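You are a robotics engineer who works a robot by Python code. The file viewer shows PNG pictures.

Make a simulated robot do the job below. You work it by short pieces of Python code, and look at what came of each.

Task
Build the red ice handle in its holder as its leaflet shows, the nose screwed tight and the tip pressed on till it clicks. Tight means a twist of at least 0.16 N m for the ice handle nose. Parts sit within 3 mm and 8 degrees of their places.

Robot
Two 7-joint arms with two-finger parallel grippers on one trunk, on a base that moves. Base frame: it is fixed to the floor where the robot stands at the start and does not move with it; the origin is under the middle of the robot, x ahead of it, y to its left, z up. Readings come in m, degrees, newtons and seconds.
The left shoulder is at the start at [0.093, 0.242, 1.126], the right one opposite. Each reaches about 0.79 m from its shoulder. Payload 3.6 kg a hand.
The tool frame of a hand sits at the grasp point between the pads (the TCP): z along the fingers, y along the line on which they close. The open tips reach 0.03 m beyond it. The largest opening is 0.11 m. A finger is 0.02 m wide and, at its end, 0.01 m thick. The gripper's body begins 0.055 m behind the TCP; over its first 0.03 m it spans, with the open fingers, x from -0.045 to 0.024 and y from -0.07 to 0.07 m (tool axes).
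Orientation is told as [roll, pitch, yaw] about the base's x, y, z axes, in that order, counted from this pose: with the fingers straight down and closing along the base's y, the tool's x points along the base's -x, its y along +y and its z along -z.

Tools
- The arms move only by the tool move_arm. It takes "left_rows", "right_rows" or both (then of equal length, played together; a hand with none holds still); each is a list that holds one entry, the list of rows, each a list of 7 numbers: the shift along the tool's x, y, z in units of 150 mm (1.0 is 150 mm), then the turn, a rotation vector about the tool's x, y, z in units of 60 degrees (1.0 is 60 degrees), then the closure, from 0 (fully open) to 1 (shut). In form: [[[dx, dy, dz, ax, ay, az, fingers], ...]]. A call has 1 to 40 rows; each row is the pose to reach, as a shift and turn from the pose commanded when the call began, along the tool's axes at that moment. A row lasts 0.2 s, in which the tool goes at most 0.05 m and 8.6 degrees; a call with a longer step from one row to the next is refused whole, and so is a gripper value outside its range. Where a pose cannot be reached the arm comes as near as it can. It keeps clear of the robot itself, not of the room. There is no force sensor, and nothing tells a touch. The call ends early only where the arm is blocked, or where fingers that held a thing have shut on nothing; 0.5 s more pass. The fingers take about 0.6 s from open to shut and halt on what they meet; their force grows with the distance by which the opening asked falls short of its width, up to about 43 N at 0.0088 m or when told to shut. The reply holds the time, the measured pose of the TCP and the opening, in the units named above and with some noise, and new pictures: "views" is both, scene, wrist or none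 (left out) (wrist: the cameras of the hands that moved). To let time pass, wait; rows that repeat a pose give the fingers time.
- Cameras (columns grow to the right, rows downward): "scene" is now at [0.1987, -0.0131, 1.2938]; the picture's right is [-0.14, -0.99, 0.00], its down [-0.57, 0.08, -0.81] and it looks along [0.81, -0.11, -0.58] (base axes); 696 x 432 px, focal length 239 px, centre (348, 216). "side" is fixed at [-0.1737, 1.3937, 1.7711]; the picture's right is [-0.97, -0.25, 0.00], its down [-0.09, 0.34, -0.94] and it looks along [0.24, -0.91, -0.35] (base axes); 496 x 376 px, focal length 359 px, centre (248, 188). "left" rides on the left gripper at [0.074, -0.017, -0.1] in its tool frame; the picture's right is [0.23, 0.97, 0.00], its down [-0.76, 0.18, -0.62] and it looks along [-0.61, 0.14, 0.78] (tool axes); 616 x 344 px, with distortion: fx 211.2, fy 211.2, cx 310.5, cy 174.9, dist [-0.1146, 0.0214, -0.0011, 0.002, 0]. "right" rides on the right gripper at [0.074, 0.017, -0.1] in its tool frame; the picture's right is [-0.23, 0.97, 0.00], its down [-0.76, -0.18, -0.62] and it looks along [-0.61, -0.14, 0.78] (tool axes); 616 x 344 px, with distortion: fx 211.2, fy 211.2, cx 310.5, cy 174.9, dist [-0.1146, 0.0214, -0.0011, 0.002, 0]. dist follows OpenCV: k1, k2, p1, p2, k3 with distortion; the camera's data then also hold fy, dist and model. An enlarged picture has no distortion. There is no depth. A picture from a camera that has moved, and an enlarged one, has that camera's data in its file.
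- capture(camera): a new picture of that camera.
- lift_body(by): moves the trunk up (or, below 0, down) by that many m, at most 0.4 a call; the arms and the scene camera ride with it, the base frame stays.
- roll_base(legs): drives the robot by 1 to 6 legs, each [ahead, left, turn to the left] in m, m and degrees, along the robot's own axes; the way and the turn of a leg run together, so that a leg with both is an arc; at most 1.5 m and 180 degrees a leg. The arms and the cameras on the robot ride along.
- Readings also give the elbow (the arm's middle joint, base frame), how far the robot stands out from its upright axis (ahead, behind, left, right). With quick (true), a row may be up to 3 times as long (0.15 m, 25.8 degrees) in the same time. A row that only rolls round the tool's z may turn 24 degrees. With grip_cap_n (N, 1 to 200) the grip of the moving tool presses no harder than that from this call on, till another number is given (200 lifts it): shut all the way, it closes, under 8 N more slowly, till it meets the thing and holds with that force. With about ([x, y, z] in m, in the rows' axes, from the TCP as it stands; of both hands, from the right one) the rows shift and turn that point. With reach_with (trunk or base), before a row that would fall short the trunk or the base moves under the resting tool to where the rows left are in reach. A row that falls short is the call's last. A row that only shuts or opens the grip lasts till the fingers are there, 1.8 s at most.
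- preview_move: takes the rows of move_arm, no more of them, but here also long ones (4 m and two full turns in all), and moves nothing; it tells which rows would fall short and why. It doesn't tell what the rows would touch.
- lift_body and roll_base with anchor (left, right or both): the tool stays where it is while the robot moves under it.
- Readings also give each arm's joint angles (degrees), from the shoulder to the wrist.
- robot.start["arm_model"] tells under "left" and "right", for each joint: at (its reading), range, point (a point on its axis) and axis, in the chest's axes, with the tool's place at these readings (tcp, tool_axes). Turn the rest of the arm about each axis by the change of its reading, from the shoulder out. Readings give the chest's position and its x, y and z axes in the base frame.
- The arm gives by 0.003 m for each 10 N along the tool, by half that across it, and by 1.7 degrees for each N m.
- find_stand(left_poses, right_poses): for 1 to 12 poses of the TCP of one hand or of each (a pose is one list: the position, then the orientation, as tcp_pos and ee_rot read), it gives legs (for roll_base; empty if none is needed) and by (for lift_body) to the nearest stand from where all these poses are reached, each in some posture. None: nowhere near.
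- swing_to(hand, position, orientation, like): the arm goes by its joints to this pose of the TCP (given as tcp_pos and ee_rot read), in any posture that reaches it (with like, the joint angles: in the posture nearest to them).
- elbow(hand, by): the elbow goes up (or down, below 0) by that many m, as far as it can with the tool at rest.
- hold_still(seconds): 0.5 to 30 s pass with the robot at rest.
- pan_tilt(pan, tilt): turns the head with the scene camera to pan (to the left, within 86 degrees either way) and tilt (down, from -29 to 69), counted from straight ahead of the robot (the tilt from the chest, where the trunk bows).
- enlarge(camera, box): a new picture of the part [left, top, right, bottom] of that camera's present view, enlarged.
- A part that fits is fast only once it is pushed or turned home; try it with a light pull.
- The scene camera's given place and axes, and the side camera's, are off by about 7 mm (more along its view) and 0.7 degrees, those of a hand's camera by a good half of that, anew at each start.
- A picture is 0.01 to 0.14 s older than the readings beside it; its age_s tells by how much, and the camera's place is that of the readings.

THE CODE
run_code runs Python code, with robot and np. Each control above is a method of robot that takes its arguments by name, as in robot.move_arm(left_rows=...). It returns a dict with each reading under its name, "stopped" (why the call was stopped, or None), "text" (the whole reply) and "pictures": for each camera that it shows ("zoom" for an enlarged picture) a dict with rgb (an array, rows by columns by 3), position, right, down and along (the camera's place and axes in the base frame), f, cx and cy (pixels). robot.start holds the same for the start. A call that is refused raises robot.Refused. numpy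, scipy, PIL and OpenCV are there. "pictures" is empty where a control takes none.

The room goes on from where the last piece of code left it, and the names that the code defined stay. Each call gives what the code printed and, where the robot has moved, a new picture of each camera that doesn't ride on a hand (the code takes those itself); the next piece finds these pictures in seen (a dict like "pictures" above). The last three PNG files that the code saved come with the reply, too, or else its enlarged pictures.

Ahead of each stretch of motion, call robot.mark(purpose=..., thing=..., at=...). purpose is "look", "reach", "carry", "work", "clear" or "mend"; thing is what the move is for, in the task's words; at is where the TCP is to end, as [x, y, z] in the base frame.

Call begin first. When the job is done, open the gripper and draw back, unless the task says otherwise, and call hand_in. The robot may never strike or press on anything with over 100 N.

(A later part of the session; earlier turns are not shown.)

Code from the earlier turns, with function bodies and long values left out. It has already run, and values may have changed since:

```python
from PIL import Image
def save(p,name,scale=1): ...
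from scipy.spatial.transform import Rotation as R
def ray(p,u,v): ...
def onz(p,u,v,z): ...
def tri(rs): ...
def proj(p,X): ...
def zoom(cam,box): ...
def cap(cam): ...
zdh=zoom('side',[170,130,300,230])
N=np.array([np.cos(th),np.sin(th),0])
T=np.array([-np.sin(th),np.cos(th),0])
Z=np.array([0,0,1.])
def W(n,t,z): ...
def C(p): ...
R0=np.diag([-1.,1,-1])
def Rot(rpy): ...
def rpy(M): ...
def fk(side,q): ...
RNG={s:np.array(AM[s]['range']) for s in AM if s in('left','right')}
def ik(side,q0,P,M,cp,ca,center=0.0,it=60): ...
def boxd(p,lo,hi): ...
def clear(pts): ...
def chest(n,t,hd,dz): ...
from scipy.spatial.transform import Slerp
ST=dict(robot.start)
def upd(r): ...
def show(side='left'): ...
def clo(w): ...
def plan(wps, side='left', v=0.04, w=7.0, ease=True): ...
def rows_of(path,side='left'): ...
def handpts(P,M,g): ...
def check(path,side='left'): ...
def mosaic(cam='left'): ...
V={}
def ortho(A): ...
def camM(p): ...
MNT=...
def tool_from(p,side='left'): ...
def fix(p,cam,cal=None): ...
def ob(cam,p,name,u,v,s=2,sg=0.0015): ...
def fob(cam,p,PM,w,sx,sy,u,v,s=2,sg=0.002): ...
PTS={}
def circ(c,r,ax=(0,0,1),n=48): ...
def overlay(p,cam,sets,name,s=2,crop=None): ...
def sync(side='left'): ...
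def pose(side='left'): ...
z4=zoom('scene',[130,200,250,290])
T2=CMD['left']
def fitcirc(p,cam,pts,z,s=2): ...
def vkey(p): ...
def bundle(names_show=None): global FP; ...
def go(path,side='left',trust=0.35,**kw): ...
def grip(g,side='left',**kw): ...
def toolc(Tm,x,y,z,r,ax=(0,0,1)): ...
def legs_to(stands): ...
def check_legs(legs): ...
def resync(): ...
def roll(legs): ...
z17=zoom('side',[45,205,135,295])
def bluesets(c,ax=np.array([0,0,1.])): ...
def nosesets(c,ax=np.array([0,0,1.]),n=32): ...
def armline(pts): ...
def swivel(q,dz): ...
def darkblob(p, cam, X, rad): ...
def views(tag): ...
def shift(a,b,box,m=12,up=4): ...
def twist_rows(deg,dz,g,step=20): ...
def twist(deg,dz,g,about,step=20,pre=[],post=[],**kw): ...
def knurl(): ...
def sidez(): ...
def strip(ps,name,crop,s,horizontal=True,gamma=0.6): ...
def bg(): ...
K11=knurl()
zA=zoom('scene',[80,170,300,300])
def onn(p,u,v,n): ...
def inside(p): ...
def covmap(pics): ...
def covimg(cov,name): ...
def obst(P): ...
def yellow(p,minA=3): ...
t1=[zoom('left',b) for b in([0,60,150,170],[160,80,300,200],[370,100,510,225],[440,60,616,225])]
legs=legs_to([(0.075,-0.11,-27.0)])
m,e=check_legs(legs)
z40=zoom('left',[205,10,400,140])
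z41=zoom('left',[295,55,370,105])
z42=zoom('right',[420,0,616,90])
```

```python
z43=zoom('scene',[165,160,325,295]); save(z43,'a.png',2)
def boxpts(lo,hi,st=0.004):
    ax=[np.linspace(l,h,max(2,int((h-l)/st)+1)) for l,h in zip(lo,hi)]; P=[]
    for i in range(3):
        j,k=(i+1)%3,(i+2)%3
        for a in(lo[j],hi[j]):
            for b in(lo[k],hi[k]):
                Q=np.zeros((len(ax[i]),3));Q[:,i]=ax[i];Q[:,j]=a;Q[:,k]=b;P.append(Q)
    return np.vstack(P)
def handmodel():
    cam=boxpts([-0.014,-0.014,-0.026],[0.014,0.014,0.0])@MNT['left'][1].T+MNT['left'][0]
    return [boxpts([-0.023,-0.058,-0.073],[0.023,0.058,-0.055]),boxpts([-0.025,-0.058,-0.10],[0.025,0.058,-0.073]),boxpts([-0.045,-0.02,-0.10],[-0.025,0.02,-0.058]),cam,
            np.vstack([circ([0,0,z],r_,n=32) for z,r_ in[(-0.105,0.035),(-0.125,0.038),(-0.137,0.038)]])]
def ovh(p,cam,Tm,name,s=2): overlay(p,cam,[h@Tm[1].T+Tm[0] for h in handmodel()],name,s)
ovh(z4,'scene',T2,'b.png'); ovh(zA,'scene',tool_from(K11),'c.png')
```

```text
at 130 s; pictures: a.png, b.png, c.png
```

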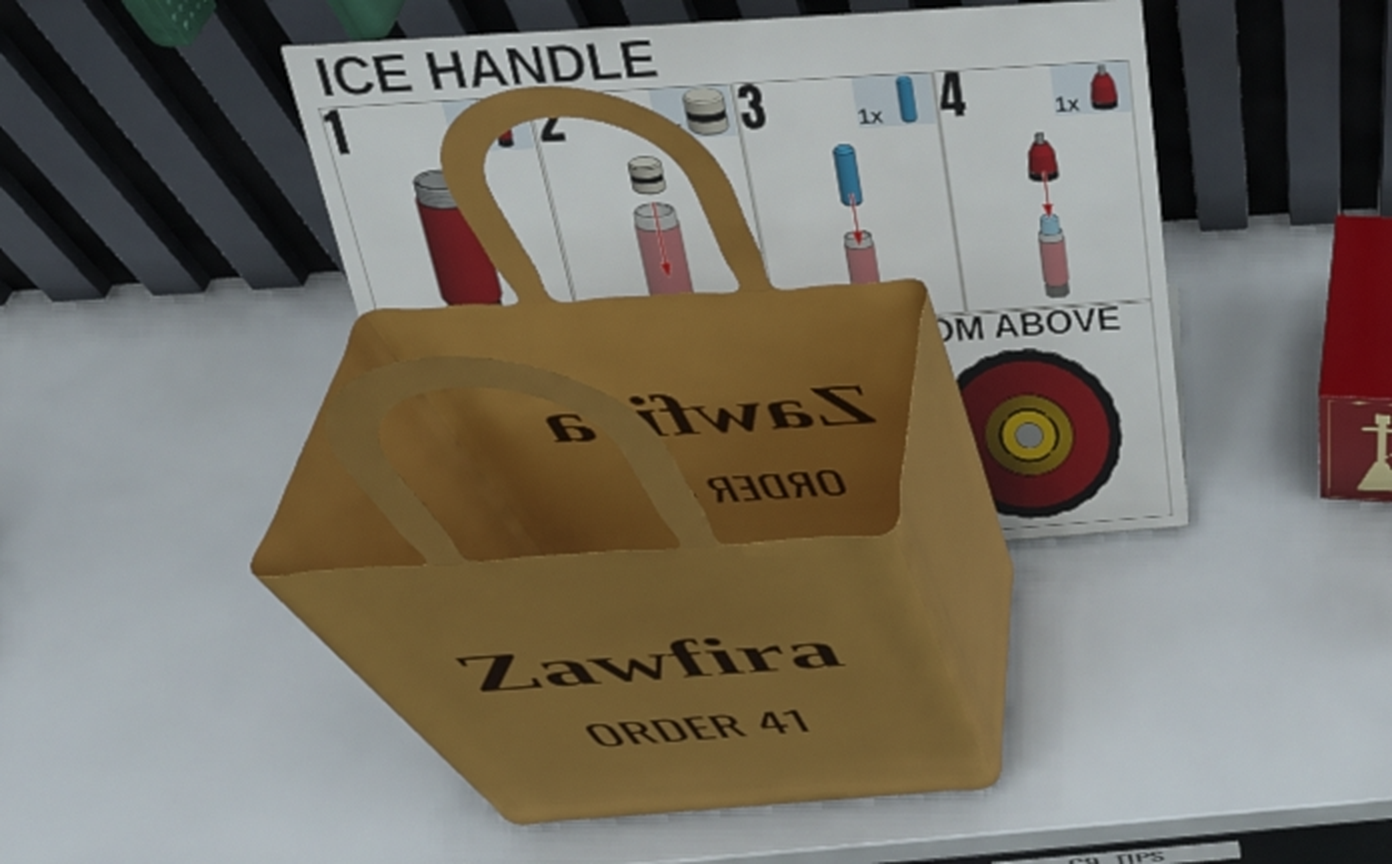

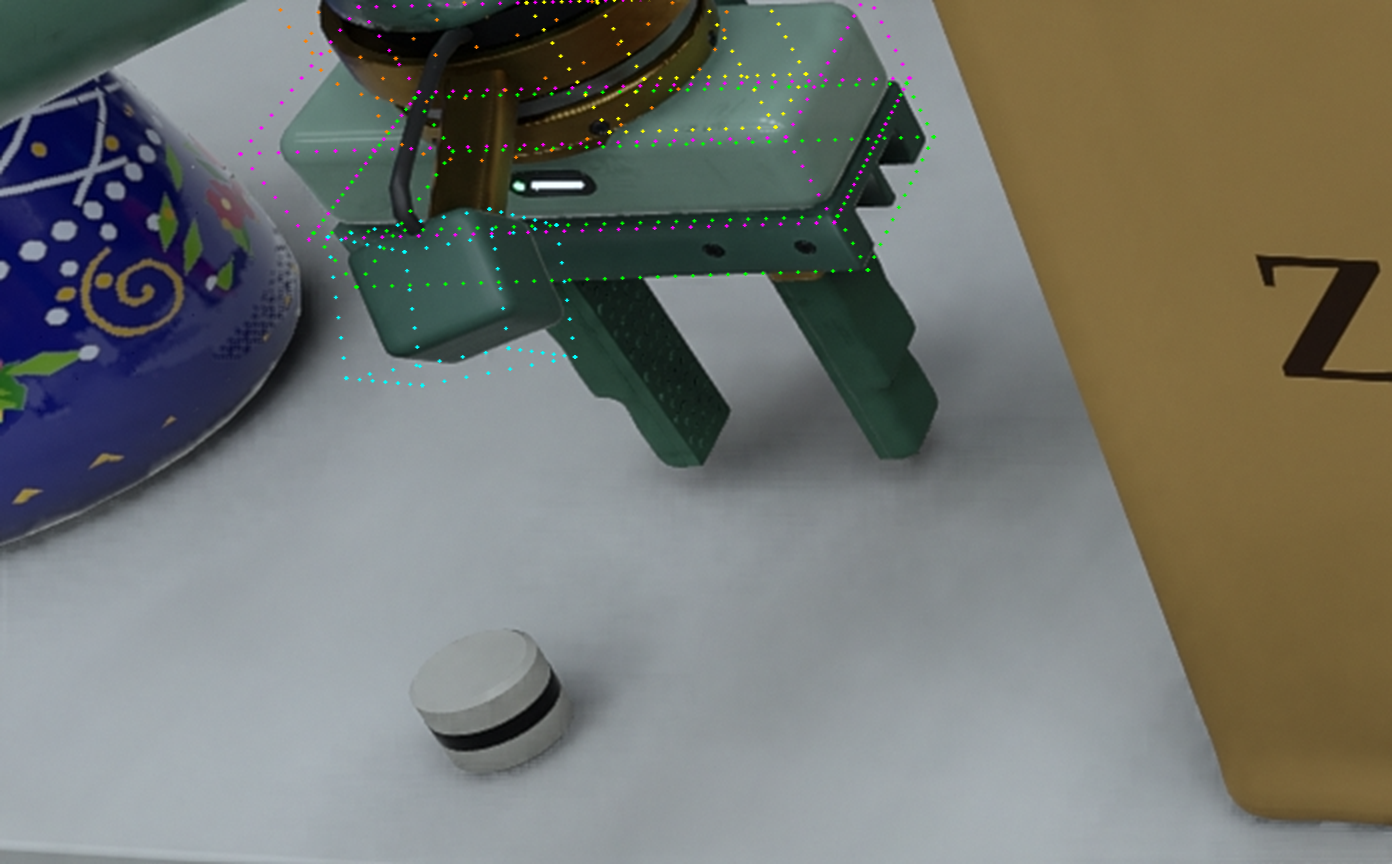

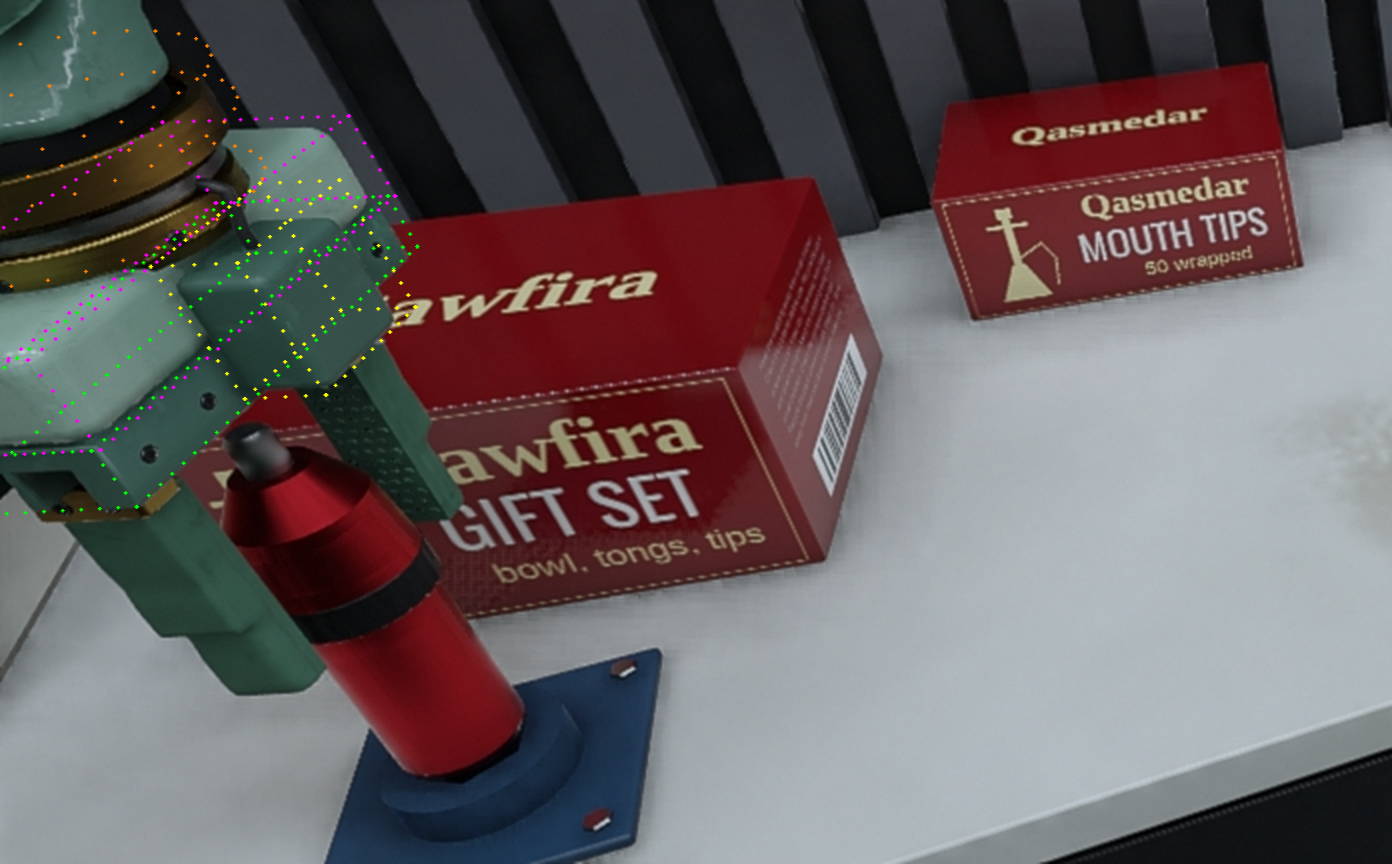

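```python
q40=fix(z40,'left');q41=fix(z41,'left');q42=fix(z42,'right');q43=fix(z43,'scene')
def t2(*a): 
    x,e=tri([ray(q,u/2,v/2) for q,u,v in a]); return C(x),e
print('rim FR',t2((q40,211,80),(q43,893,532),(q42,405,163)))
print('rim BR',t2((q40,238,540),(q43,922,282),(q42,397,521)))
print('rim BL',t2((q40,878,658),(q43,364,313),(q42,1170,178)))
print('rim FL',t2((q40,1015,275),(q43,252,571)))
print('front handle top',t2((q40,610,224),(q43,440,357)))
print('back handle top',t2((q42,1235,322),(q43,535,86)), t2((fix(V['L24']['full'],'left'),570,319),(q43,535,86)))
print('tip top',t2((q41,576,439),(q42,579,185)))
for z in(0.895,0.90,0.905): print(z,C(onz(q41,576/2,439/2,z)))
print('tip foot',fitcirc(z41,'left',[(518,372),(527,350),(545,338),(565,336),(588,343),(603,360)],0.859))
print('foot',[C(onz(q40,u/2,v/2,0.859)).round(4) for u,v in[(386,378),(600,420),(800,466),(815,458),(840,355),(866,250),(388,140),(384,260)]])
print('outer foot',[C(onz(q43,u/2,v/2,0.859)).round(4) for u,v in[(515,824),(750,805),(993,788)]])
for nm,L_ in dict(back=[(300,552),(420,572),(570,605),(720,632),(850,658)],left=[(890,635),(925,520),(960,420),(995,340),(1018,290)],front=[(990,265),(830,230),(620,178),(440,130),(240,78)],right=[(206,120),(218,250),(226,400),(231,510)]).items():
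    print(nm,[C(onz(q40,u/2,v/2,1.097))[:2].round(4) for u,v in L_])
qL=fix(V['L24']['full'],'left'); print('check stud',C(onz(qL,192/2,68/2,1.017)), 'bolt',C(onz(qL,321/2,90/2,0.866)),C(PTS['bBL']))
```

```text
rim FR (array([0.5152, 0.0262, 1.1001]), [0.0028, 0.0018, 0.0027])
rim BR (array([0.6483, 0.0251, 1.1022]), [0.0031, 0.0025, 0.0024])
rim BL (array([0.6486, 0.2654, 1.1055]), [0.0024, 0.003, 0.0025])
rim FL (array([0.5195, 0.2681, 1.0993]), [0.0006, 0.0006])
front handle top (array([0.5163, 0.1447, 1.22  ]), [0.001, 0.001])
back handle top (array([0.6061, 0.1221, 1.2599]), [0.0026, 0.0026]) (array([0.6549, 0.1471, 1.2186]), [0.0012, 0.0012])
tip top (array([0.6266, 0.2273, 0.9061]), [0.0026, 0.0026])
0.895 [0.632  0.2284 0.895 ]
0.9 [0.6307 0.2277 0.9   ]
0.905 [0.6294 0.227  0.905 ]
tip foot (array([0.6644, 0.0914, 0.859 ]), np.float64(0.009544874816548013), np.float64(0.00031918692793697287), array([560.7803, 383.5495]))
foot [array([0.6528, 0.0254, 0.859 ]), array([0.652 , 0.1451, 0.859 ]), array([0.655 , 0.2637, 0.859 ]), array([0.649, 0.271, 0.859]), array([0.5938, 0.269 , 0.859 ]), array([0.5438, 0.2673, 0.859 ]), array([0.544 , 0.0242, 0.859 ]), array([0.5956, 0.0233, 0.859 ])]
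outer foot [array([0.5175, 0.266 , 0.859 ]), array([0.5164, 0.1495, 0.859 ]), array([0.5138, 0.0265, 0.859 ])]
back [array([0.6544, 0.0448]), array([0.6537, 0.0887]), array([0.6561, 0.1457]), array([0.6562, 0.2047]), array([0.6573, 0.258 ])]
left [array([0.6448, 0.2703]), array([0.5991, 0.2678]), array([0.5642, 0.2674]), array([0.5386, 0.2694]), array([0.5238, 0.2709])]
front [array([0.519 , 0.2595]), array([0.5196, 0.2077]), array([0.5188, 0.1423]), array([0.5174, 0.089 ]), array([0.5161, 0.0327])]
right [array([0.5279, 0.0224]), array([0.5607, 0.0231]), array([0.6052, 0.0221]), array([0.6432, 0.0209])]
check stud [ 0.5739 -0.2542  1.017 ] bolt [ 0.6071 -0.2207  0.866 ] [ 0.6101 -0.219   0.8659]
at 130 s; pictures: none, as the robot has not moved
```

```python
def armpts(st,side='left'):
    cp=np.array(st['chest position']); ca=ortho(np.array(st['chest axes']).T); p,m,pts,axs=fk(side,st[side+'_joint angles'])
    pts=pts@ca.T+cp; axs=axs@ca.T; d=np.array(st[side+'_tcp_pos'])-(ca@p+cp); return pts+d,axs
def wristsets(pts,axs):
    w=pts[5]
    return [circ(w,0.045,axs[5],32),np.vstack([circ(w+s*axs[4],0.033,axs[4],24) for s in(0.05,0.1,0.15)]),np.vstack([circ(w-s*axs[6],0.033,axs[6],24) for s in(0.04,0.06)]),np.array([w+s*axs[5] for s in np.arange(0,0.061,0.01)])]
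pts,axs=armpts(ST); print(C(pts[5]),[C(a) for a in axs[4:]])
z44=zoom('side',[130,92,205,165]); overlay(z44,'side',wristsets(pts,axs),'a.png',2)
pts,axs=armpts(V['L9']['st']); overlay(z17,'side',wristsets(pts,axs),'b.png',3,(130,10,380,220)); print([C(a) for a in axs[4:]])
pts,axs=armpts(V['L0']['st'],'right'); axs[6]*=-1; axs[4]*=-1; overlay(zdh,'side',wristsets(pts,axs),'c.png',4,(100,0,350,180)); print([C(a) for a in axs[4:]])
```

```text
[0.5649 0.1604 1.5414] [array([-0.6328,  0.7543, -0.1748]), array([-0.8642,  0.054 ,  0.5003]), array([ 0.0001, -0.0012,  1.    ])]
[array([-0.8442,  0.5357,  0.0191]), array([-0.8814, -0.4592,  0.1112]), array([-0.4934,  0.0677,  0.8672])]
[array([-0.0547, -0.9861, -0.1568]), array([-0.6044,  0.6203, -0.4999]), array([0.0006, 0.0002, 1.    ])]
at 130 s; pictures: a.png, b.png, c.png
```

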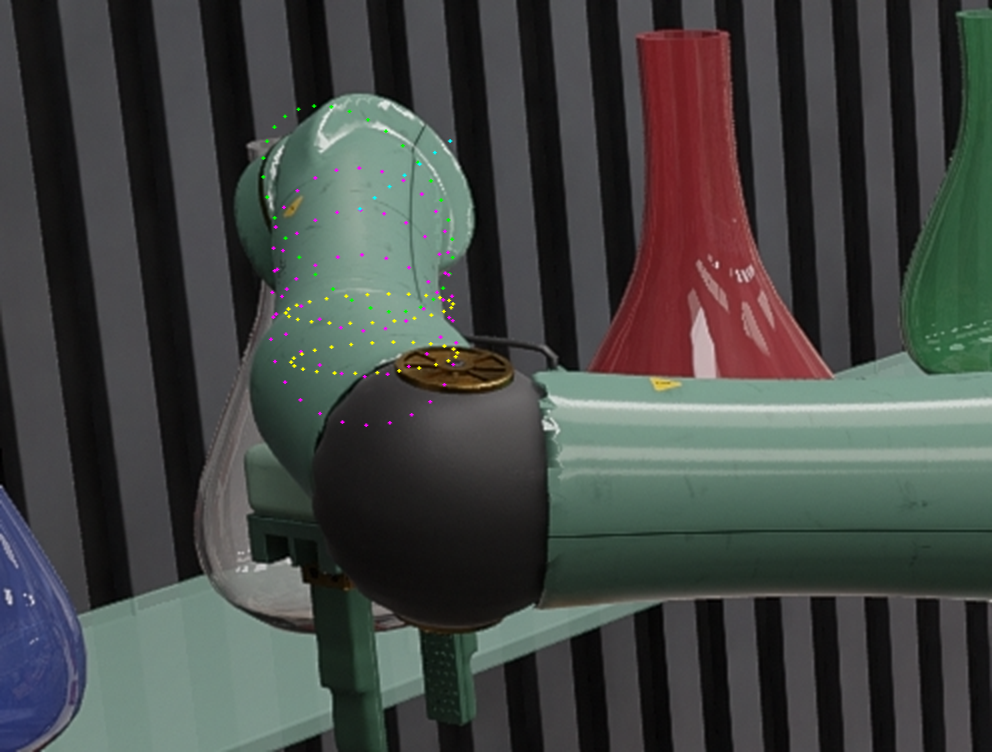

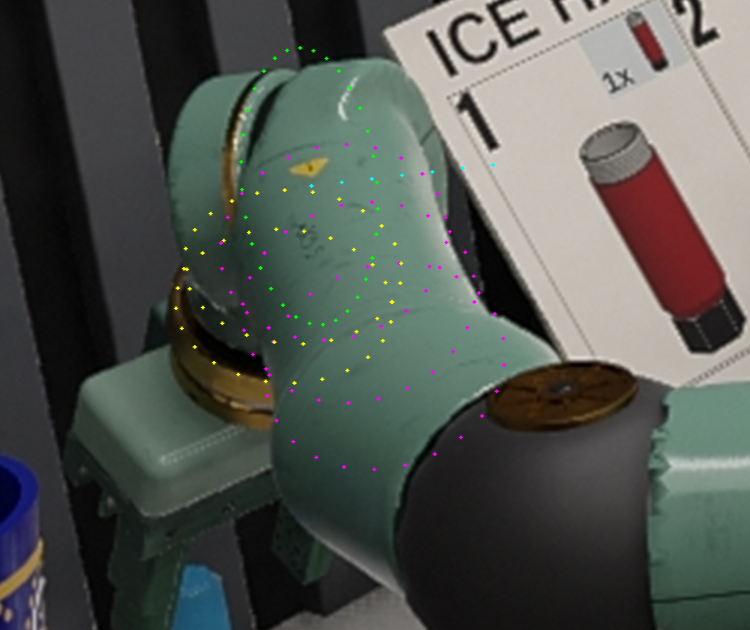

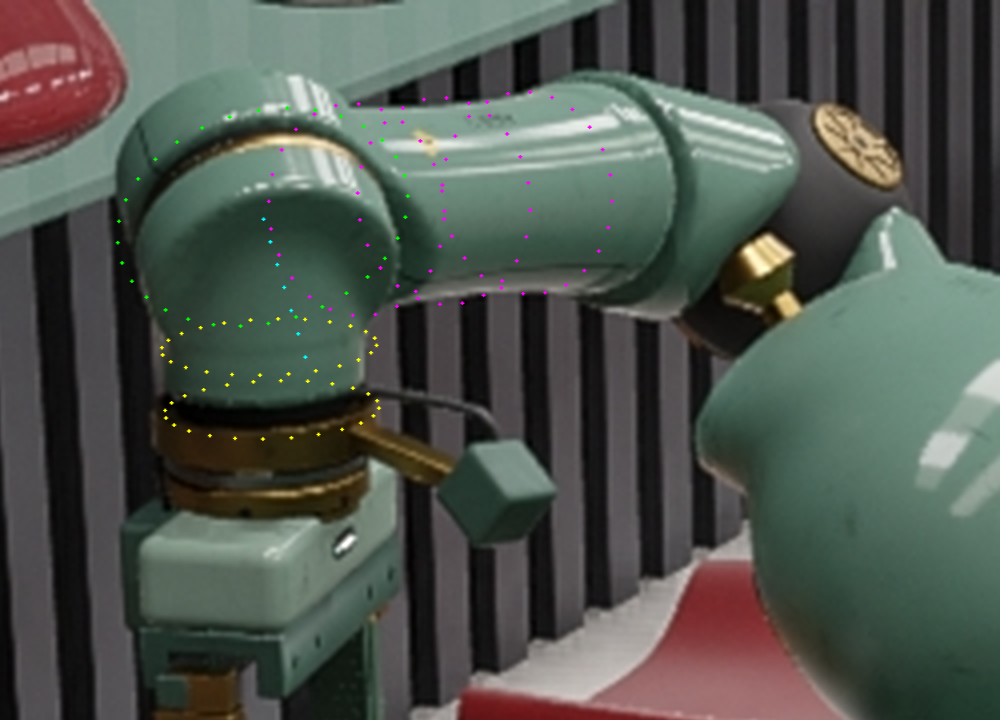

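```python
from scipy.optimize import minimize, differential_evolution
CM=np.stack([N,T,Z],1)  # counter axes in base
def corners(lo,hi): return np.array([[x,y,z] for x in(lo[0],hi[0]) for y in(lo[1],hi[1]) for z in(lo[2],hi[2])])
def hpts(side):
    cam=corners([-0.012,-0.012,-0.024],[0.012,0.012,0.0])@MNT[side][1].T+MNT[side][0]
    cam2=corners([-0.011,-0.011,-0.011],[0.011,0.011,0.011])+cam.mean(0)
    return np.vstack([corners([-0.023,-0.057,-0.094],[0.023,0.057,-0.055]),corners([-0.044,-0.02,-0.093],[-0.023,0.02,-0.058]),cam,cam2,circ([0,0,-0.12],0.037,n=16)])
HP={s:hpts(s) for s in('left','right')}
def fpts(w):
    return np.array([[x,s*(w/2+y),z] for x in(-0.01,0.01) for s in(-1,1) for y,z in((0,0.03),(0.009,0.03),(0.015,0.008),(0.017,-0.045),(0.019,-0.056))])
BAG=dict(n0=0.518,n1=0.654,t0=0.023,t1=0.268,z=1.102)
TIP=np.array([0.630,0.227,0.859])
def wallm(P):
    m=np.minimum(np.minimum(P[:,0]-BAG['n0'],BAG['n1']-P[:,0]),np.minimum(P[:,1]-BAG['t0'],BAG['t1']-P[:,1])); return m
def Rc(yaw,pitch,roll): return R.from_euler('ZYX',[yaw,pitch,roll],degrees=True).as_matrix()@R0
def evalp(x,side,hz,full=False):
    yaw,pitch,roll,xc,yc=x; M=Rc(yaw,pitch,roll); P=TIP+[0,0,hz]-M@[xc,yc,0.025]; w=2*(abs(yc)+0.0095+0.004)
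    a=wallm(HP[side]@M.T+P); f=wallm(fpts(w)@M.T+P); wr=P-0.19*M[:,2]; b=wallm(wr[None])[0]-0.048
    if full: return P,wr,w,a[:8].min(),a[8:16].min(),a[16:32].min(),f.min(),b
    return min(a.min(),f.min(),b)
for side in('left','right'):
  for rl,ycm in[(0.01,0.0001),(0.01,0.012),(6,0.0001),(6,0.012),(15,0.0001)]:
    for lo,hi in[(-45,110),(110,315)]:
        s=differential_evolution(lambda x:-evalp(x,side,0.018),[(lo,hi),(-45,45),(-rl,rl),(-0.005,0.005),(-ycm,ycm)],seed=1,maxiter=60,popsize=12,tol=1e-4,polish=False)
        o=evalp(s.x,side,0.018,True); print(side,rl,ycm,'margin mm',round(-s.fun*1000,1),s.x.round(3),'wrist',o[1].round(3),(np.array(o[3:])*1000).round(1))
```

```text
left 0.01 0.0001 margin mm -0.3 [ 35.51  -20.202   0.005  -0.005  -0.   ] wrist [0.566 0.181 1.077] [-0.3  6.  -0.3  5.7 -0.3]
left 0.01 0.0001 margin mm -2.9 [222.277  23.581  -0.008   0.005  -0.   ] wrist [0.563 0.166 1.072] [-2.9 30.5 -2.9  3.9 -2.9]
left 0.01 0.012 margin mm -0.2 [ 35.87  -20.003  -0.003  -0.005  -0.001] wrist [0.566 0.182 1.077] [-0.2  6.3 -0.2  5.6 -0.2]
left 0.01 0.012 margin mm -1.9 [216.47   22.06   -0.008   0.005  -0.005] wrist [0.564 0.173 1.074] [-1.9 30.7 -1.9 -0.1 -1.9]
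left 6 0.0001 margin mm -0.3 [ 35.345 -20.512   0.45   -0.005  -0.   ] wrist [0.566 0.179 1.077] [-0.3  6.  -0.3  5.7 -0.3]
left 6 0.0001 margin mm -1.1 [215.263  24.48   -5.153   0.005   0.   ] wrist [0.565 0.157 1.07 ] [-1.  29.8 -1.1  5.2 -1.1]
left 6 0.012 margin mm 1.3 [ 37.015 -22.418   5.941  -0.005  -0.012] wrist [0.567 0.166 1.074] [1.3 9.8 1.3 1.3 1.3]
left 6 0.012 margin mm 0.7 [216.977  23.071  -5.955   0.005   0.01 ] wrist [0.567 0.163 1.073] [ 0.7 28.   0.7  4.5  0.8]
left 15 0.0001 margin mm -0.3 [ 35.007 -21.125   1.372  -0.005  -0.   ] wrist [0.566 0.176 1.076] [-0.3  6.  -0.3  5.7 -0.3]
left 15 0.0001 margin mm -1.1 [214.147  26.116  -7.757   0.005   0.   ] wrist [0.565 0.148 1.066] [-1.  29.8 -1.1  5.2 -1.1]
right 0.01 0.0001 margin mm -6.2 [ 55.651 -33.971   0.005  -0.005  -0.   ] wrist [0.56  0.124 1.053] [-6.2 15.5 -6.2  1.5 -6.2]
right 0.01 0.0001 margin mm -5.9 [233.805  32.017  -0.      0.005   0.   ] wrist [0.56  0.132 1.057] [-5.9 34.3 -5.9  1.8 -5.9]
right 0.01 0.012 margin mm -2.7 [ 62.127 -32.598  -0.003  -0.005  -0.012] wrist [0.563 0.127 1.055] [-2.7 22.5 -2.7  0.9 -2.7]
right 0.01 0.012 margin mm -2.5 [249.059  44.717  -0.005   0.005   0.012] wrist [0.563 0.087 1.026] [-2.5 40.  14.6  0.4 -2.5]
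right 6 0.0001 margin mm -6.2 [ 54.594 -36.024   1.787  -0.005  -0.   ] wrist [0.56  0.117 1.048] [-6.2 15.4 -6.2  1.5 -6.2]
right 6 0.0001 margin mm -5.9 [236.081  26.274   4.648   0.005   0.   ] wrist [0.56  0.154 1.067] [-5.9 34.3 -5.8  1.7 -5.9]
right 6 0.012 margin mm -1.9 [ 77.323 -43.44   -5.879  -0.005  -0.012] wrist [0.564 0.088 1.028] [-1.9 30.8 17.7  0.2 -1.9]
right 6 0.012 margin mm -2.5 [237.508  30.183  -1.259   0.005   0.012] wrist [0.563 0.136 1.061] [-2.5 32.5 -2.4  1.3 -2.5]
right 15 0.0001 margin mm -6.2 [ 51.463 -41.376   6.869  -0.005  -0.   ] wrist [0.56  0.098 1.034] [-6.2 15.5 -6.1  1.5 -6.2]
right 15 0.0001 margin mm -5.9 [235.803  26.938   4.102   0.005   0.   ] wrist [0.56  0.152 1.066] [-5.9 34.3 -5.9  1.8 -5.9]
at 130 s; pictures: none, as the robot has not moved
```

```python
from scipy.spatial import cKDTree
Pb_=[]
for z in np.arange(0.86,1.103,0.003):
    for t_ in np.arange(BAG['t0'],BAG['t1'],0.003): Pb_+=[[BAG['n0'],t_,z],[BAG['n1'],t_,z]]
    for n_ in np.arange(BAG['n0'],BAG['n1'],0.003): Pb_+=[[n_,BAG['t0'],z],[n_,BAG['t1'],z]]
for n_ in(0.517,0.655):
    for rr in np.arange(0.046,0.066,0.003):
        for z in np.arange(1.10,1.156,0.003): Pb_+=[[n_,0.146-rr,z],[n_,0.146+rr,z]]
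        for a in np.arange(0,np.pi,0.04): Pb_.append([n_,0.146+rr*np.cos(a),1.156+rr*np.sin(a)])
bagT=cKDTree(np.array(Pb_))
def armbag(pts):
    p=pts@CM; w=bagT.query(p[5])[0]-0.048
    f=(bagT.query(np.linspace(p[5],p[4],20))[0]-np.linspace(0.031,0.037,20)).min()
    e=(bagT.query(np.vstack([np.linspace(p[4],p[3],6),np.linspace(p[3],p[1],12)]))[0]-0.048).min()
    sh=0.66-np.vstack([p[3],p[4],p[5]])[:,0].max()-0.05
    return np.array([w,f,e,sh])*1000
xg=[37,-20,0,-0.0055,0]; Mgc=Rc(*xg[:3]); Pgc=TIP+[0,0,0.013]-Mgc@[xg[3],0,0.025]
for yaw in(40,45,50,55,60):
    a=HP['left']@Rc(yaw,0,0).T; print(yaw,a.min(0).round(4),a.max(0).round(4))
Mtop=Rc(48,0,0); Ptop=np.array([0.588,0.188,1.26]); Pmid=np.array([0.588,0.188,0.93])
def sim(n,t_,hd,dz,sw,verbose=False):
    x,y,h=ST['robot x, y, heading']; Q=R.from_euler('z',hd-h,degrees=True).as_matrix()
    cp=Q@(np.array(ST['chest position'])-[x,y,0])+W(n,t_,dz); ca=Q@ortho(np.array(ST['chest axes']).T); q=np.array(ST['left_joint angles'],float)
    p,m,_,_=fk('left',q); p=ca@p+cp; m=ca@m
    sl=Slerp([0,1],R.from_matrix([ortho(m),CM@Mtop]))
    for s in np.linspace(0,1,7)[1:]: q,e,pts=ik('left',q,p+(CM@Ptop-p)*s,sl(s).as_matrix(),cp,ca,it=15)
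    z0=pts[3,2]
    for k in range(200 if sw else 0):
        pp,mm,pt,axs=fk('left',q); J=np.vstack([np.cross(axs,pp-pt).T,axs.T]); nv=np.linalg.svd(J)[2][-1]; z=(pt@ca.T+cp)[3,2]
        if (z-z0-sw)*np.sign(sw)>=0: break
        if ((fk('left',q+nv)[2]@ca.T+cp)[3,2]-z)*sw<0: nv=-nv
        q=q+2*nv
    out=[];em=e; qs=[q]
    for P,M in [(Ptop+(Pmid-Ptop)*s,Mtop) for s in np.linspace(0,1,9)]+[(Pgc,Mgc)]:
        q,e,pts=ik('left',q,CM@P,CM@M,cp,ca,it=15); out.append(armbag(pts)); em=max(em,e); qs.append(q)
        if verbose: print(P.round(3),q.round(0),out[-1].round(0),C(pts[3]).round(3))
    qs=np.array(qs); lim=np.minimum(qs-RNG['left'][:,0],RNG['left'][:,1]-qs).min()
    return np.array(out).min(0).round(0),round(em,4),round(lim),q.round(0),C(pts[3]).round(3)
for st in[(0.0716,-0.106,-27.2,0,0),(0.14,-0.106,-27.2,0,0),(0.15,-0.15,-27.2,0,0),(0.15,-0.05,-27.2,0,0),(0.15,-0.106,-27.2,0,0.06),(0.15,-0.08,-40,0,0),(0.15,-0.12,-40,0,0),(0.13,-0.10,-45,0,0)]: print(st,sim(*st))
```

```text
40 [-0.0696 -0.0872  0.055 ] [0.0543 0.0584 0.1264]
45 [-0.063  -0.0913  0.055 ] [0.0566 0.0566 0.1264]
50 [-0.0584 -0.0947  0.055 ] [0.0584 0.0543 0.1264]
55 [-0.0599 -0.0973  0.055 ] [0.0599 0.0515 0.1264]
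60 [-0.0609 -0.0992  0.055 ] [0.0609 0.0484 0.1264]
(0.0716, -0.106, -27.2, 0, 0) (array([  1., -33.,  29.,  22.]), np.float64(0.0), 41, array([  51.,   40., -106.,   50.,   70.,  -41.,  103.]), array([0.393, 0.241, 1.295]))
(0.14, -0.106, -27.2, 0, 0) (array([  1., -14.,  34.,  22.]), np.float64(0.0), 28, array([  51.,   49., -111.,   71.,   53.,  -45.,  127.]), array([0.446, 0.285, 1.313]))
(0.15, -0.15, -27.2, 0, 0) (array([  1., -19.,  25.,  22.]), np.float64(0.0), 28, array([  52.,   53., -115.,   71.,   51.,  -39.,  125.]), array([0.448, 0.26 , 1.323]))
(0.15, -0.05, -27.2, 0, 0) (array([ 1., -3., 47., 22.]), np.float64(0.0), 24, array([  51.,   45., -109.,   75.,   52.,  -54.,  134.]), array([0.463, 0.321, 1.303]))
(0.15, -0.106, -27.2, 0, 0.06) (array([ 1., -3., 27., 22.]), np.float64(0.0), -8, array([  66.,   42., -141.,   74.,   50.,  -35.,  145.]), array([0.494, 0.252, 1.343]))
(0.15, -0.08, -40, 0, 0) (array([ 1., 11., 43., 22.]), np.float64(0.0), 15, array([  55.,   58., -127.,   84.,   41.,  -44.,  155.]), array([0.527, 0.278, 1.341]))
(0.15, -0.12, -40, 0, 0) (array([ 1.,  7., 34., 22.]), np.float64(0.0), 7, array([  55.,   61., -130.,   82.,   36.,  -37.,  155.]), array([0.521, 0.251, 1.349]))
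(0.13, -0.1, -45, 0, 0) (array([ 1., 11., 35., 22.]), np.float64(0.0), 0, array([  55.,   62., -133.,   81.,   36.,  -36.,  160.]), array([0.53 , 0.243, 1.352]))
at 130 s; pictures: none, as the robot has not moved
```

```python
Mtop=Rc(50,0,0); Ptop=np.array([0.586,0.19,1.26]); Pmid=np.array([0.586,0.19,0.93])
for st in[(0.14,-0.04,-40,0,0),(0.14,0.0,-40,0,0),(0.13,-0.02,-42,0,0),(0.14,-0.02,-36,0,0),(0.14,0.03,-36,0,0),(0.14,-0.04,-38,0.04,0),(0.12,0.0,-45,0,0)]: print(st,sim(*st))
sim(0.14,-0.02,-39,0,0,True)
```

```text
(0.14, -0.04, -40, 0, 0) (array([ 1., 11., 49., 24.]), np.float64(0.0), 15, array([  54.,   55., -122.,   83.,   46.,  -49.,  153.]), array([0.522, 0.3  , 1.331]))
(0.14, 0.0, -40, 0, 0) (array([ 1., 13., 57., 24.]), np.float64(0.0), 15, array([  53.,   51., -118.,   83.,   50.,  -54.,  153.]), array([0.525, 0.323, 1.32 ]))
(0.13, -0.02, -42, 0, 0) (array([ 1., 12., 51., 24.]), np.float64(0.0), 16, array([  54.,   54., -122.,   82.,   48.,  -49.,  154.]), array([0.525, 0.303, 1.33 ]))
(0.14, -0.02, -36, 0, 0) (array([ 1.,  8., 52., 24.]), np.float64(0.0), 18, array([  52.,   50., -115.,   80.,   50.,  -53.,  147.]), array([0.503, 0.322, 1.316]))
(0.14, 0.03, -36, 0, 0) (array([ 1., 11., 61., 24.]), np.float64(0.0), 14, array([  52.,   44., -113.,   79.,   54.,  -59.,  149.]), array([0.509, 0.344, 1.304]))
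(0.14, -0.04, -38, 0.04, 0) (array([ 1.,  4., 39., 24.]), np.float64(0.0), 18, array([  47.,   47., -117.,   70.,   47.,  -44.,  147.]), array([0.503, 0.284, 1.335]))
(0.12, 0.0, -45, 0, 0) (array([ 1., 14., 52., 24.]), np.float64(0.0), 16, array([  55.,   54., -123.,   82.,   49.,  -49.,  156.]), array([0.532, 0.302, 1.332]))
[0.586 0.19  1.26 ] [  95.   89.  -98.  128.  122. -106.  150.] [195. 212. 264.  24.] [0.446 0.443 1.463]
[0.586 0.19  1.219] [  91.   88. -102.  127.  112.  -97.  147.] [157. 174. 249.  24.] [0.449 0.44  1.458]
[0.586 0.19  1.178] [  86.   86. -106.  125.  104.  -88.  144.] [119. 136. 232.  24.] [0.457 0.435 1.452]
[0.586 0.19  1.136] [  82.   83. -109.  122.   96.  -80.  142.] [ 83. 100. 213.  24.] [0.468 0.426 1.444]
[0.586 0.19  1.095] [  77.   79. -112.  118.   90.  -72.  141.] [ 52.  69. 193.  24.] [0.48  0.414 1.434]
[0.586 0.19  1.054] [  73.   75. -114.  112.   84.  -64.  140.] [ 29.  46. 170.  24.] [0.493 0.4   1.42 ]
[0.586 0.19  1.012] [  68.   70. -115.  106.   80.  -57.  139.] [ 21.  36. 146.  24.] [0.504 0.383 1.402]
[0.586 0.19  0.971] [  63.   65. -116.   98.   77.  -50.  138.] [ 21.  32. 120.  24.] [0.513 0.364 1.381]
[0.586 0.19  0.93 ] [  58.   59. -117.   90.   75.  -44.  136.] [21. 29. 92. 24.] [0.518 0.343 1.356]
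[0.619 0.219 0.894] [  53.   52. -119.   82.   49.  -52.  151.] [ 1. 11. 53. 43.] [0.519 0.315 1.323]
at 130 s; pictures: none, as the robot has not moved
```

```python
robot.mark(purpose='reach',thing='ice handle tip',at=list(map(float,CM@Pgc)))
legs=legs_to([(0.135,-0.01,-40)]); print(legs)
r=upd(robot.roll_base(legs=legs,anchor='left')); resync(); show(); print(r['stopped'])
def checkbag(path):
    q=ST['left_joint angles']; cp=np.array(ST['chest position']); ca=ortho(np.array(ST['chest axes']).T)
    d=np.array(ST['left_tcp_pos'])-(ca@fk('left',q)[0]+cp)
    for P,M,g in path:
        q,e,pts=ik('left',q,P,M,cp+d,ca); H=(np.vstack([HP['left'],fpts(0.11*(1-g) if g<1 else 0.019)])@M.T+P)@CM; low=H[H[:,2]<1.225]
        print(C(P).round(3),'hand',round(wallm(low).min()*1000,1) if len(low) else None,'wrist,fore,upper,shelf',armbag(pts).round(0),q.round(0),round(e,4))
    print(robot.preview_move(left_rows=[rows_of(path)])['text'])
path=plan([(CM@[0.584,0.187,1.275],CM@Mtop,clo(0.034)),(CM@[0.586,0.19,1.19],CM@Mtop,None)],v=0.03,w=8); checkbag(path)
```

```text
[[0.02369319275952405, 0.1127717875224515, -12.8]]
t 133.3 stopped None tcp [0.5852, 0.0406, 1.3508] [0.564  0.1614 1.3508] rot [0.1, -0.1, -14.1] w 0.0449 
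  q [106.1, 82.7, -89.5, 130.7, 146.1, -125.6, 119.1] elbow [0.4719 0.433  1.4831] base [0.1303, -0.039, -40.0] chest [0.1343, -0.0442, 1.4628]
None
[0.567 0.164 1.35 ] hand None wrist,fore,upper,shelf [277. 285. 278.  43.] [ 106.   83.  -90.  130.  146. -126.  122.] 0.0
[0.571 0.169 1.346] hand None wrist,fore,upper,shelf [273. 283. 278.  39.] [ 106.   84.  -91.  130.  145. -125.  128.] 0.0
[0.574 0.174 1.338] hand None wrist,fore,upper,shelf [267. 278. 279.  36.] [ 105.   85.  -91.  129.  142. -123.  133.] 0.0
[0.577 0.178 1.327] hand None wrist,fore,upper,shelf [257. 270. 279.  33.] [ 104.   86.  -93.  129.  139. -121.  137.] 0.0
[0.58  0.181 1.314] hand None wrist,fore,upper,shelf [245. 259. 279.  30.] [ 103.   87.  -94.  129.  136. -118.  142.] 0.0
[0.582 0.184 1.299] hand None wrist,fore,upper,shelf [231. 247. 277.  28.] [ 101.   87.  -95.  129.  132. -115.  147.] 0.0
[0.583 0.186 1.283] hand None wrist,fore,upper,shelf [216. 233. 272.  27.] [  99.   88.  -97.  129.  128. -111.  152.] 0.0
[0.585 0.188 1.26 ] hand None wrist,fore,upper,shelf [195. 212. 264.  25.] [  97.   88.  -99.  129.  122. -106.  152.] 0.0
[0.586 0.189 1.232] hand 36.6 wrist,fore,upper,shelf [169. 186. 254.  24.] [  94.   87. -102.  128.  116. -100.  149.] 0.0
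[0.586 0.19  1.204] hand 37.0 wrist,fore,upper,shelf [143. 160. 243.  24.] [  90.   87. -104.  127.  110.  -94.  147.] 0.0
[0.586 0.19  1.19 ] hand 37.1 wrist,fore,upper,shelf [130. 147. 238.  24.] [  89.   86. -105.  126.  107.  -91.  146.] 0.0
every row is in reach
at 133 s; pictures: scene, side
```

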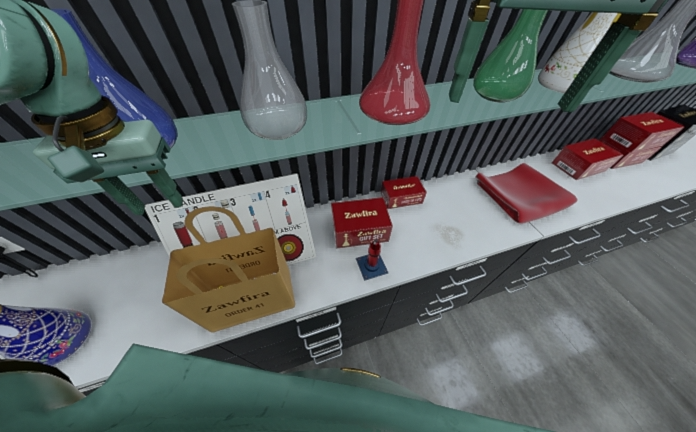

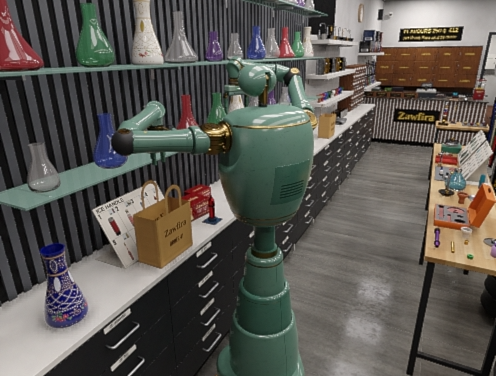

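```python
sh=[C(onz(qL,u/2,v/2,1.297)) for u,v in[(2,335),(285,378),(905,461),(1218,493)]]; print(sh)
if min(s[0] for s in sh)>0.657:
    r=go(path); V['L25']=mosaic('left'); f=V['L25']['full']
    rim=lambda z:np.vstack([np.linspace(W(*a,z),W(*b,z),25) for a,b in[((BAG['n0'],BAG['t0']),(BAG['n0'],BAG['t1'])),((BAG['n0'],BAG['t1']),(BAG['n1'],BAG['t1'])),((BAG['n1'],BAG['t1']),(BAG['n1'],BAG['t0'])),((BAG['n1'],BAG['t0']),(BAG['n0'],BAG['t0']))]])
    overlay(f,'left',[rim(1.10),rim(0.859)],'a.png',2)
    uv=proj(fix(f,'left'),CM@TIP+[0,0,0.02])[0]; z45=zoom('left',[uv[0]-40,uv[1]-25,uv[0]+40,uv[1]+25]); save(z45,'b.png',2)
    save(zoom('scene',[80,130,330,340]),'c.png',2)
```

```text
[array([ 0.6697, -0.1637,  1.297 ]), array([ 0.6691, -0.0045,  1.297 ]), array([0.6709, 0.3737, 1.297 ]), array([0.6716, 0.6868, 1.297 ])]
t 136.3 stopped None tcp [0.6119, 0.0648, 1.1885] [0.5851 0.1906 1.1885] rot [-0.2, 0.0, 38.2] w 0.035 
  q [85.0, 86.1, -101.4, 126.1, 106.4, -91.3, 146.5] elbow [0.4589 0.4425 1.456 ] base [0.1302, -0.0391, -40.0] chest [0.1338, -0.0424, 1.4633]
  aim [0.6127 0.064  1.19  ] err mm [-0.   0.9 -0.8] cam-tcp [0.6135 0.0651 1.1899] rot err [-0.09 -0.16  0.17]
at 136 s; pictures: scene, side, a.png, b.png, c.png
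```

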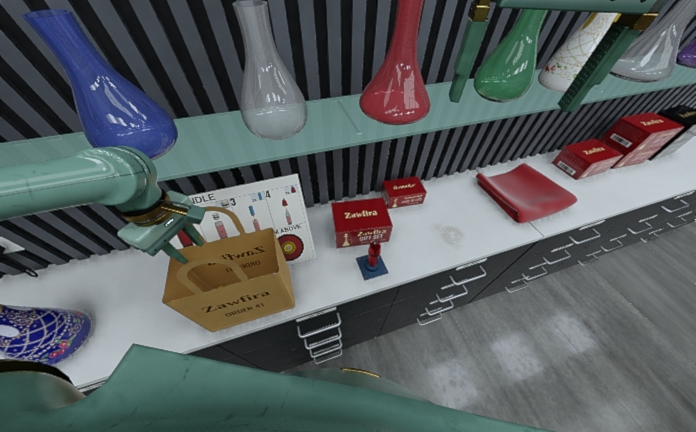

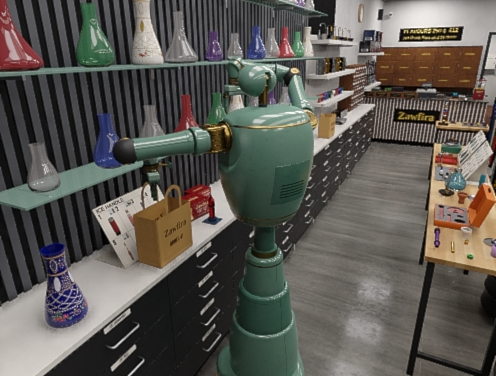

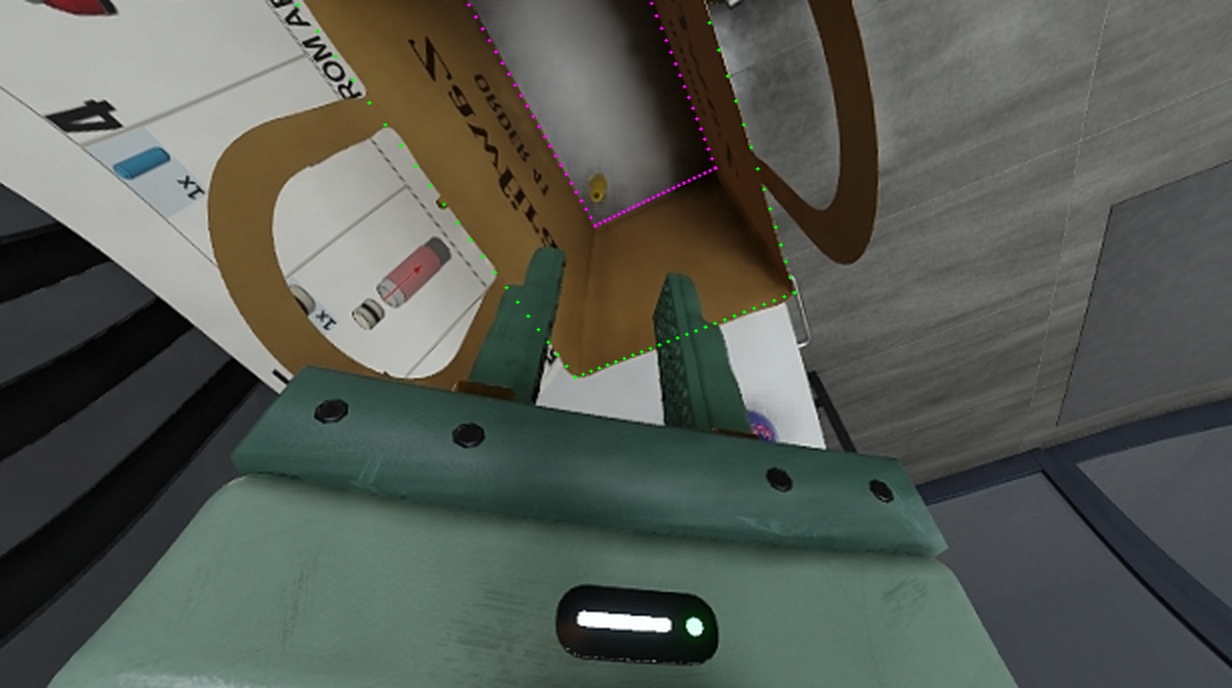

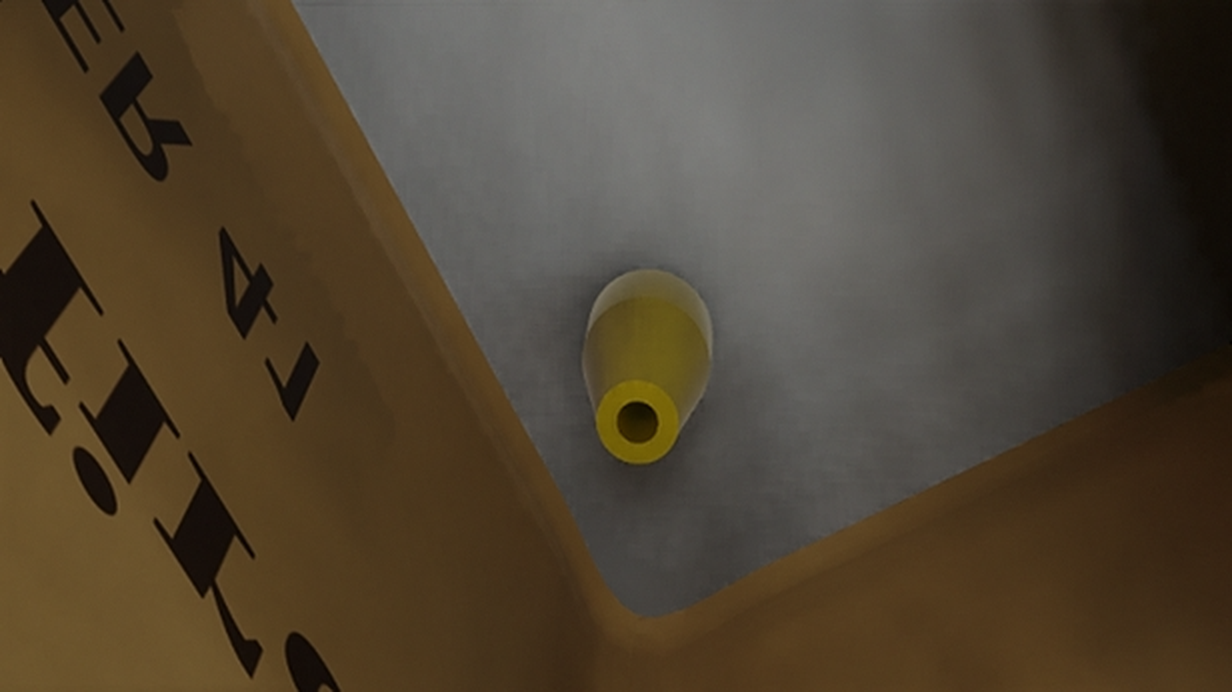

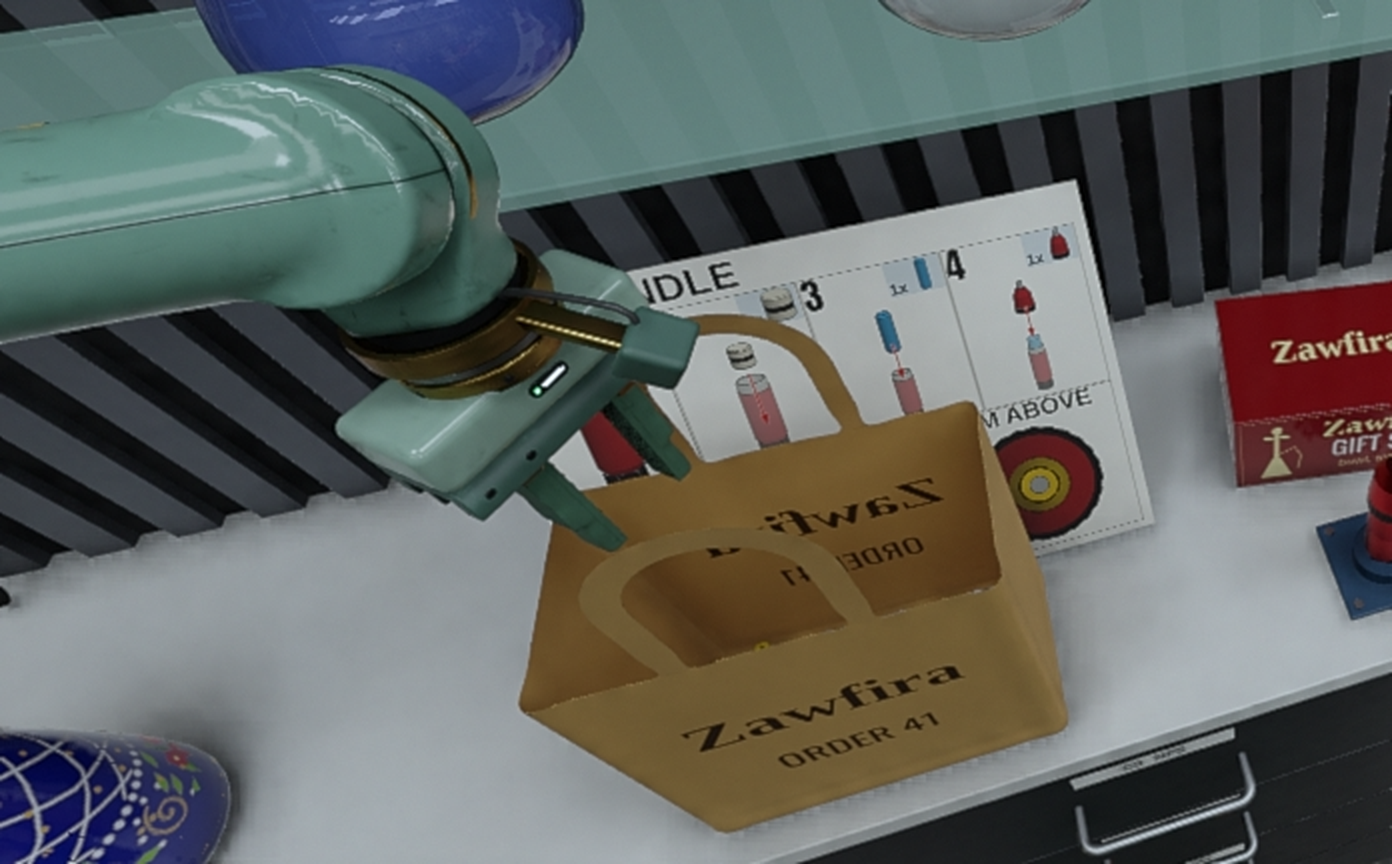

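```python
path=plan([(CM@[0.587,0.192,0.945],CM@Mtop,None)],v=0.012); print(robot.preview_move(left_rows=[rows_of(path)])['text'])
r=go(path); V['L26']=mosaic('left'); f=V['L26']['full']
overlay(f,'left',[rim(0.859)],'a.png',2)
uv=proj(fix(f,'left'),CM@TIP+[0,0,0.02])[0]; print(uv); z46=zoom('left',[uv[0]-60,uv[1]-38,uv[0]+60,uv[1]+38]); save(z46,'b.png',2)
save(zoom('scene',[80,150,330,345]),'c.png',2)
```

```text
every row is in reach
t 141.0 stopped None tcp [0.613, 0.0663, 0.9461] [0.5858 0.1923 0.9461] rot [-0.1, -0.1, 38.0] w 0.035 
  q [60.1, 61.7, -116.2, 93.5, 75.4, -46.6, 138.4] elbow [0.5174 0.3556 1.3644] base [0.1302, -0.0391, -40.0] chest [0.1338, -0.0425, 1.4632]
  aim [0.6141 0.0658 0.945 ] err mm [-0.3  0.1  1. ] cam-tcp [0.6145 0.0655 0.9459] rot err [-0.03 -0.11  0.09]
[285.1944 168.1754]
at 141 s; pictures: scene, side, a.png, b.png, c.png
```

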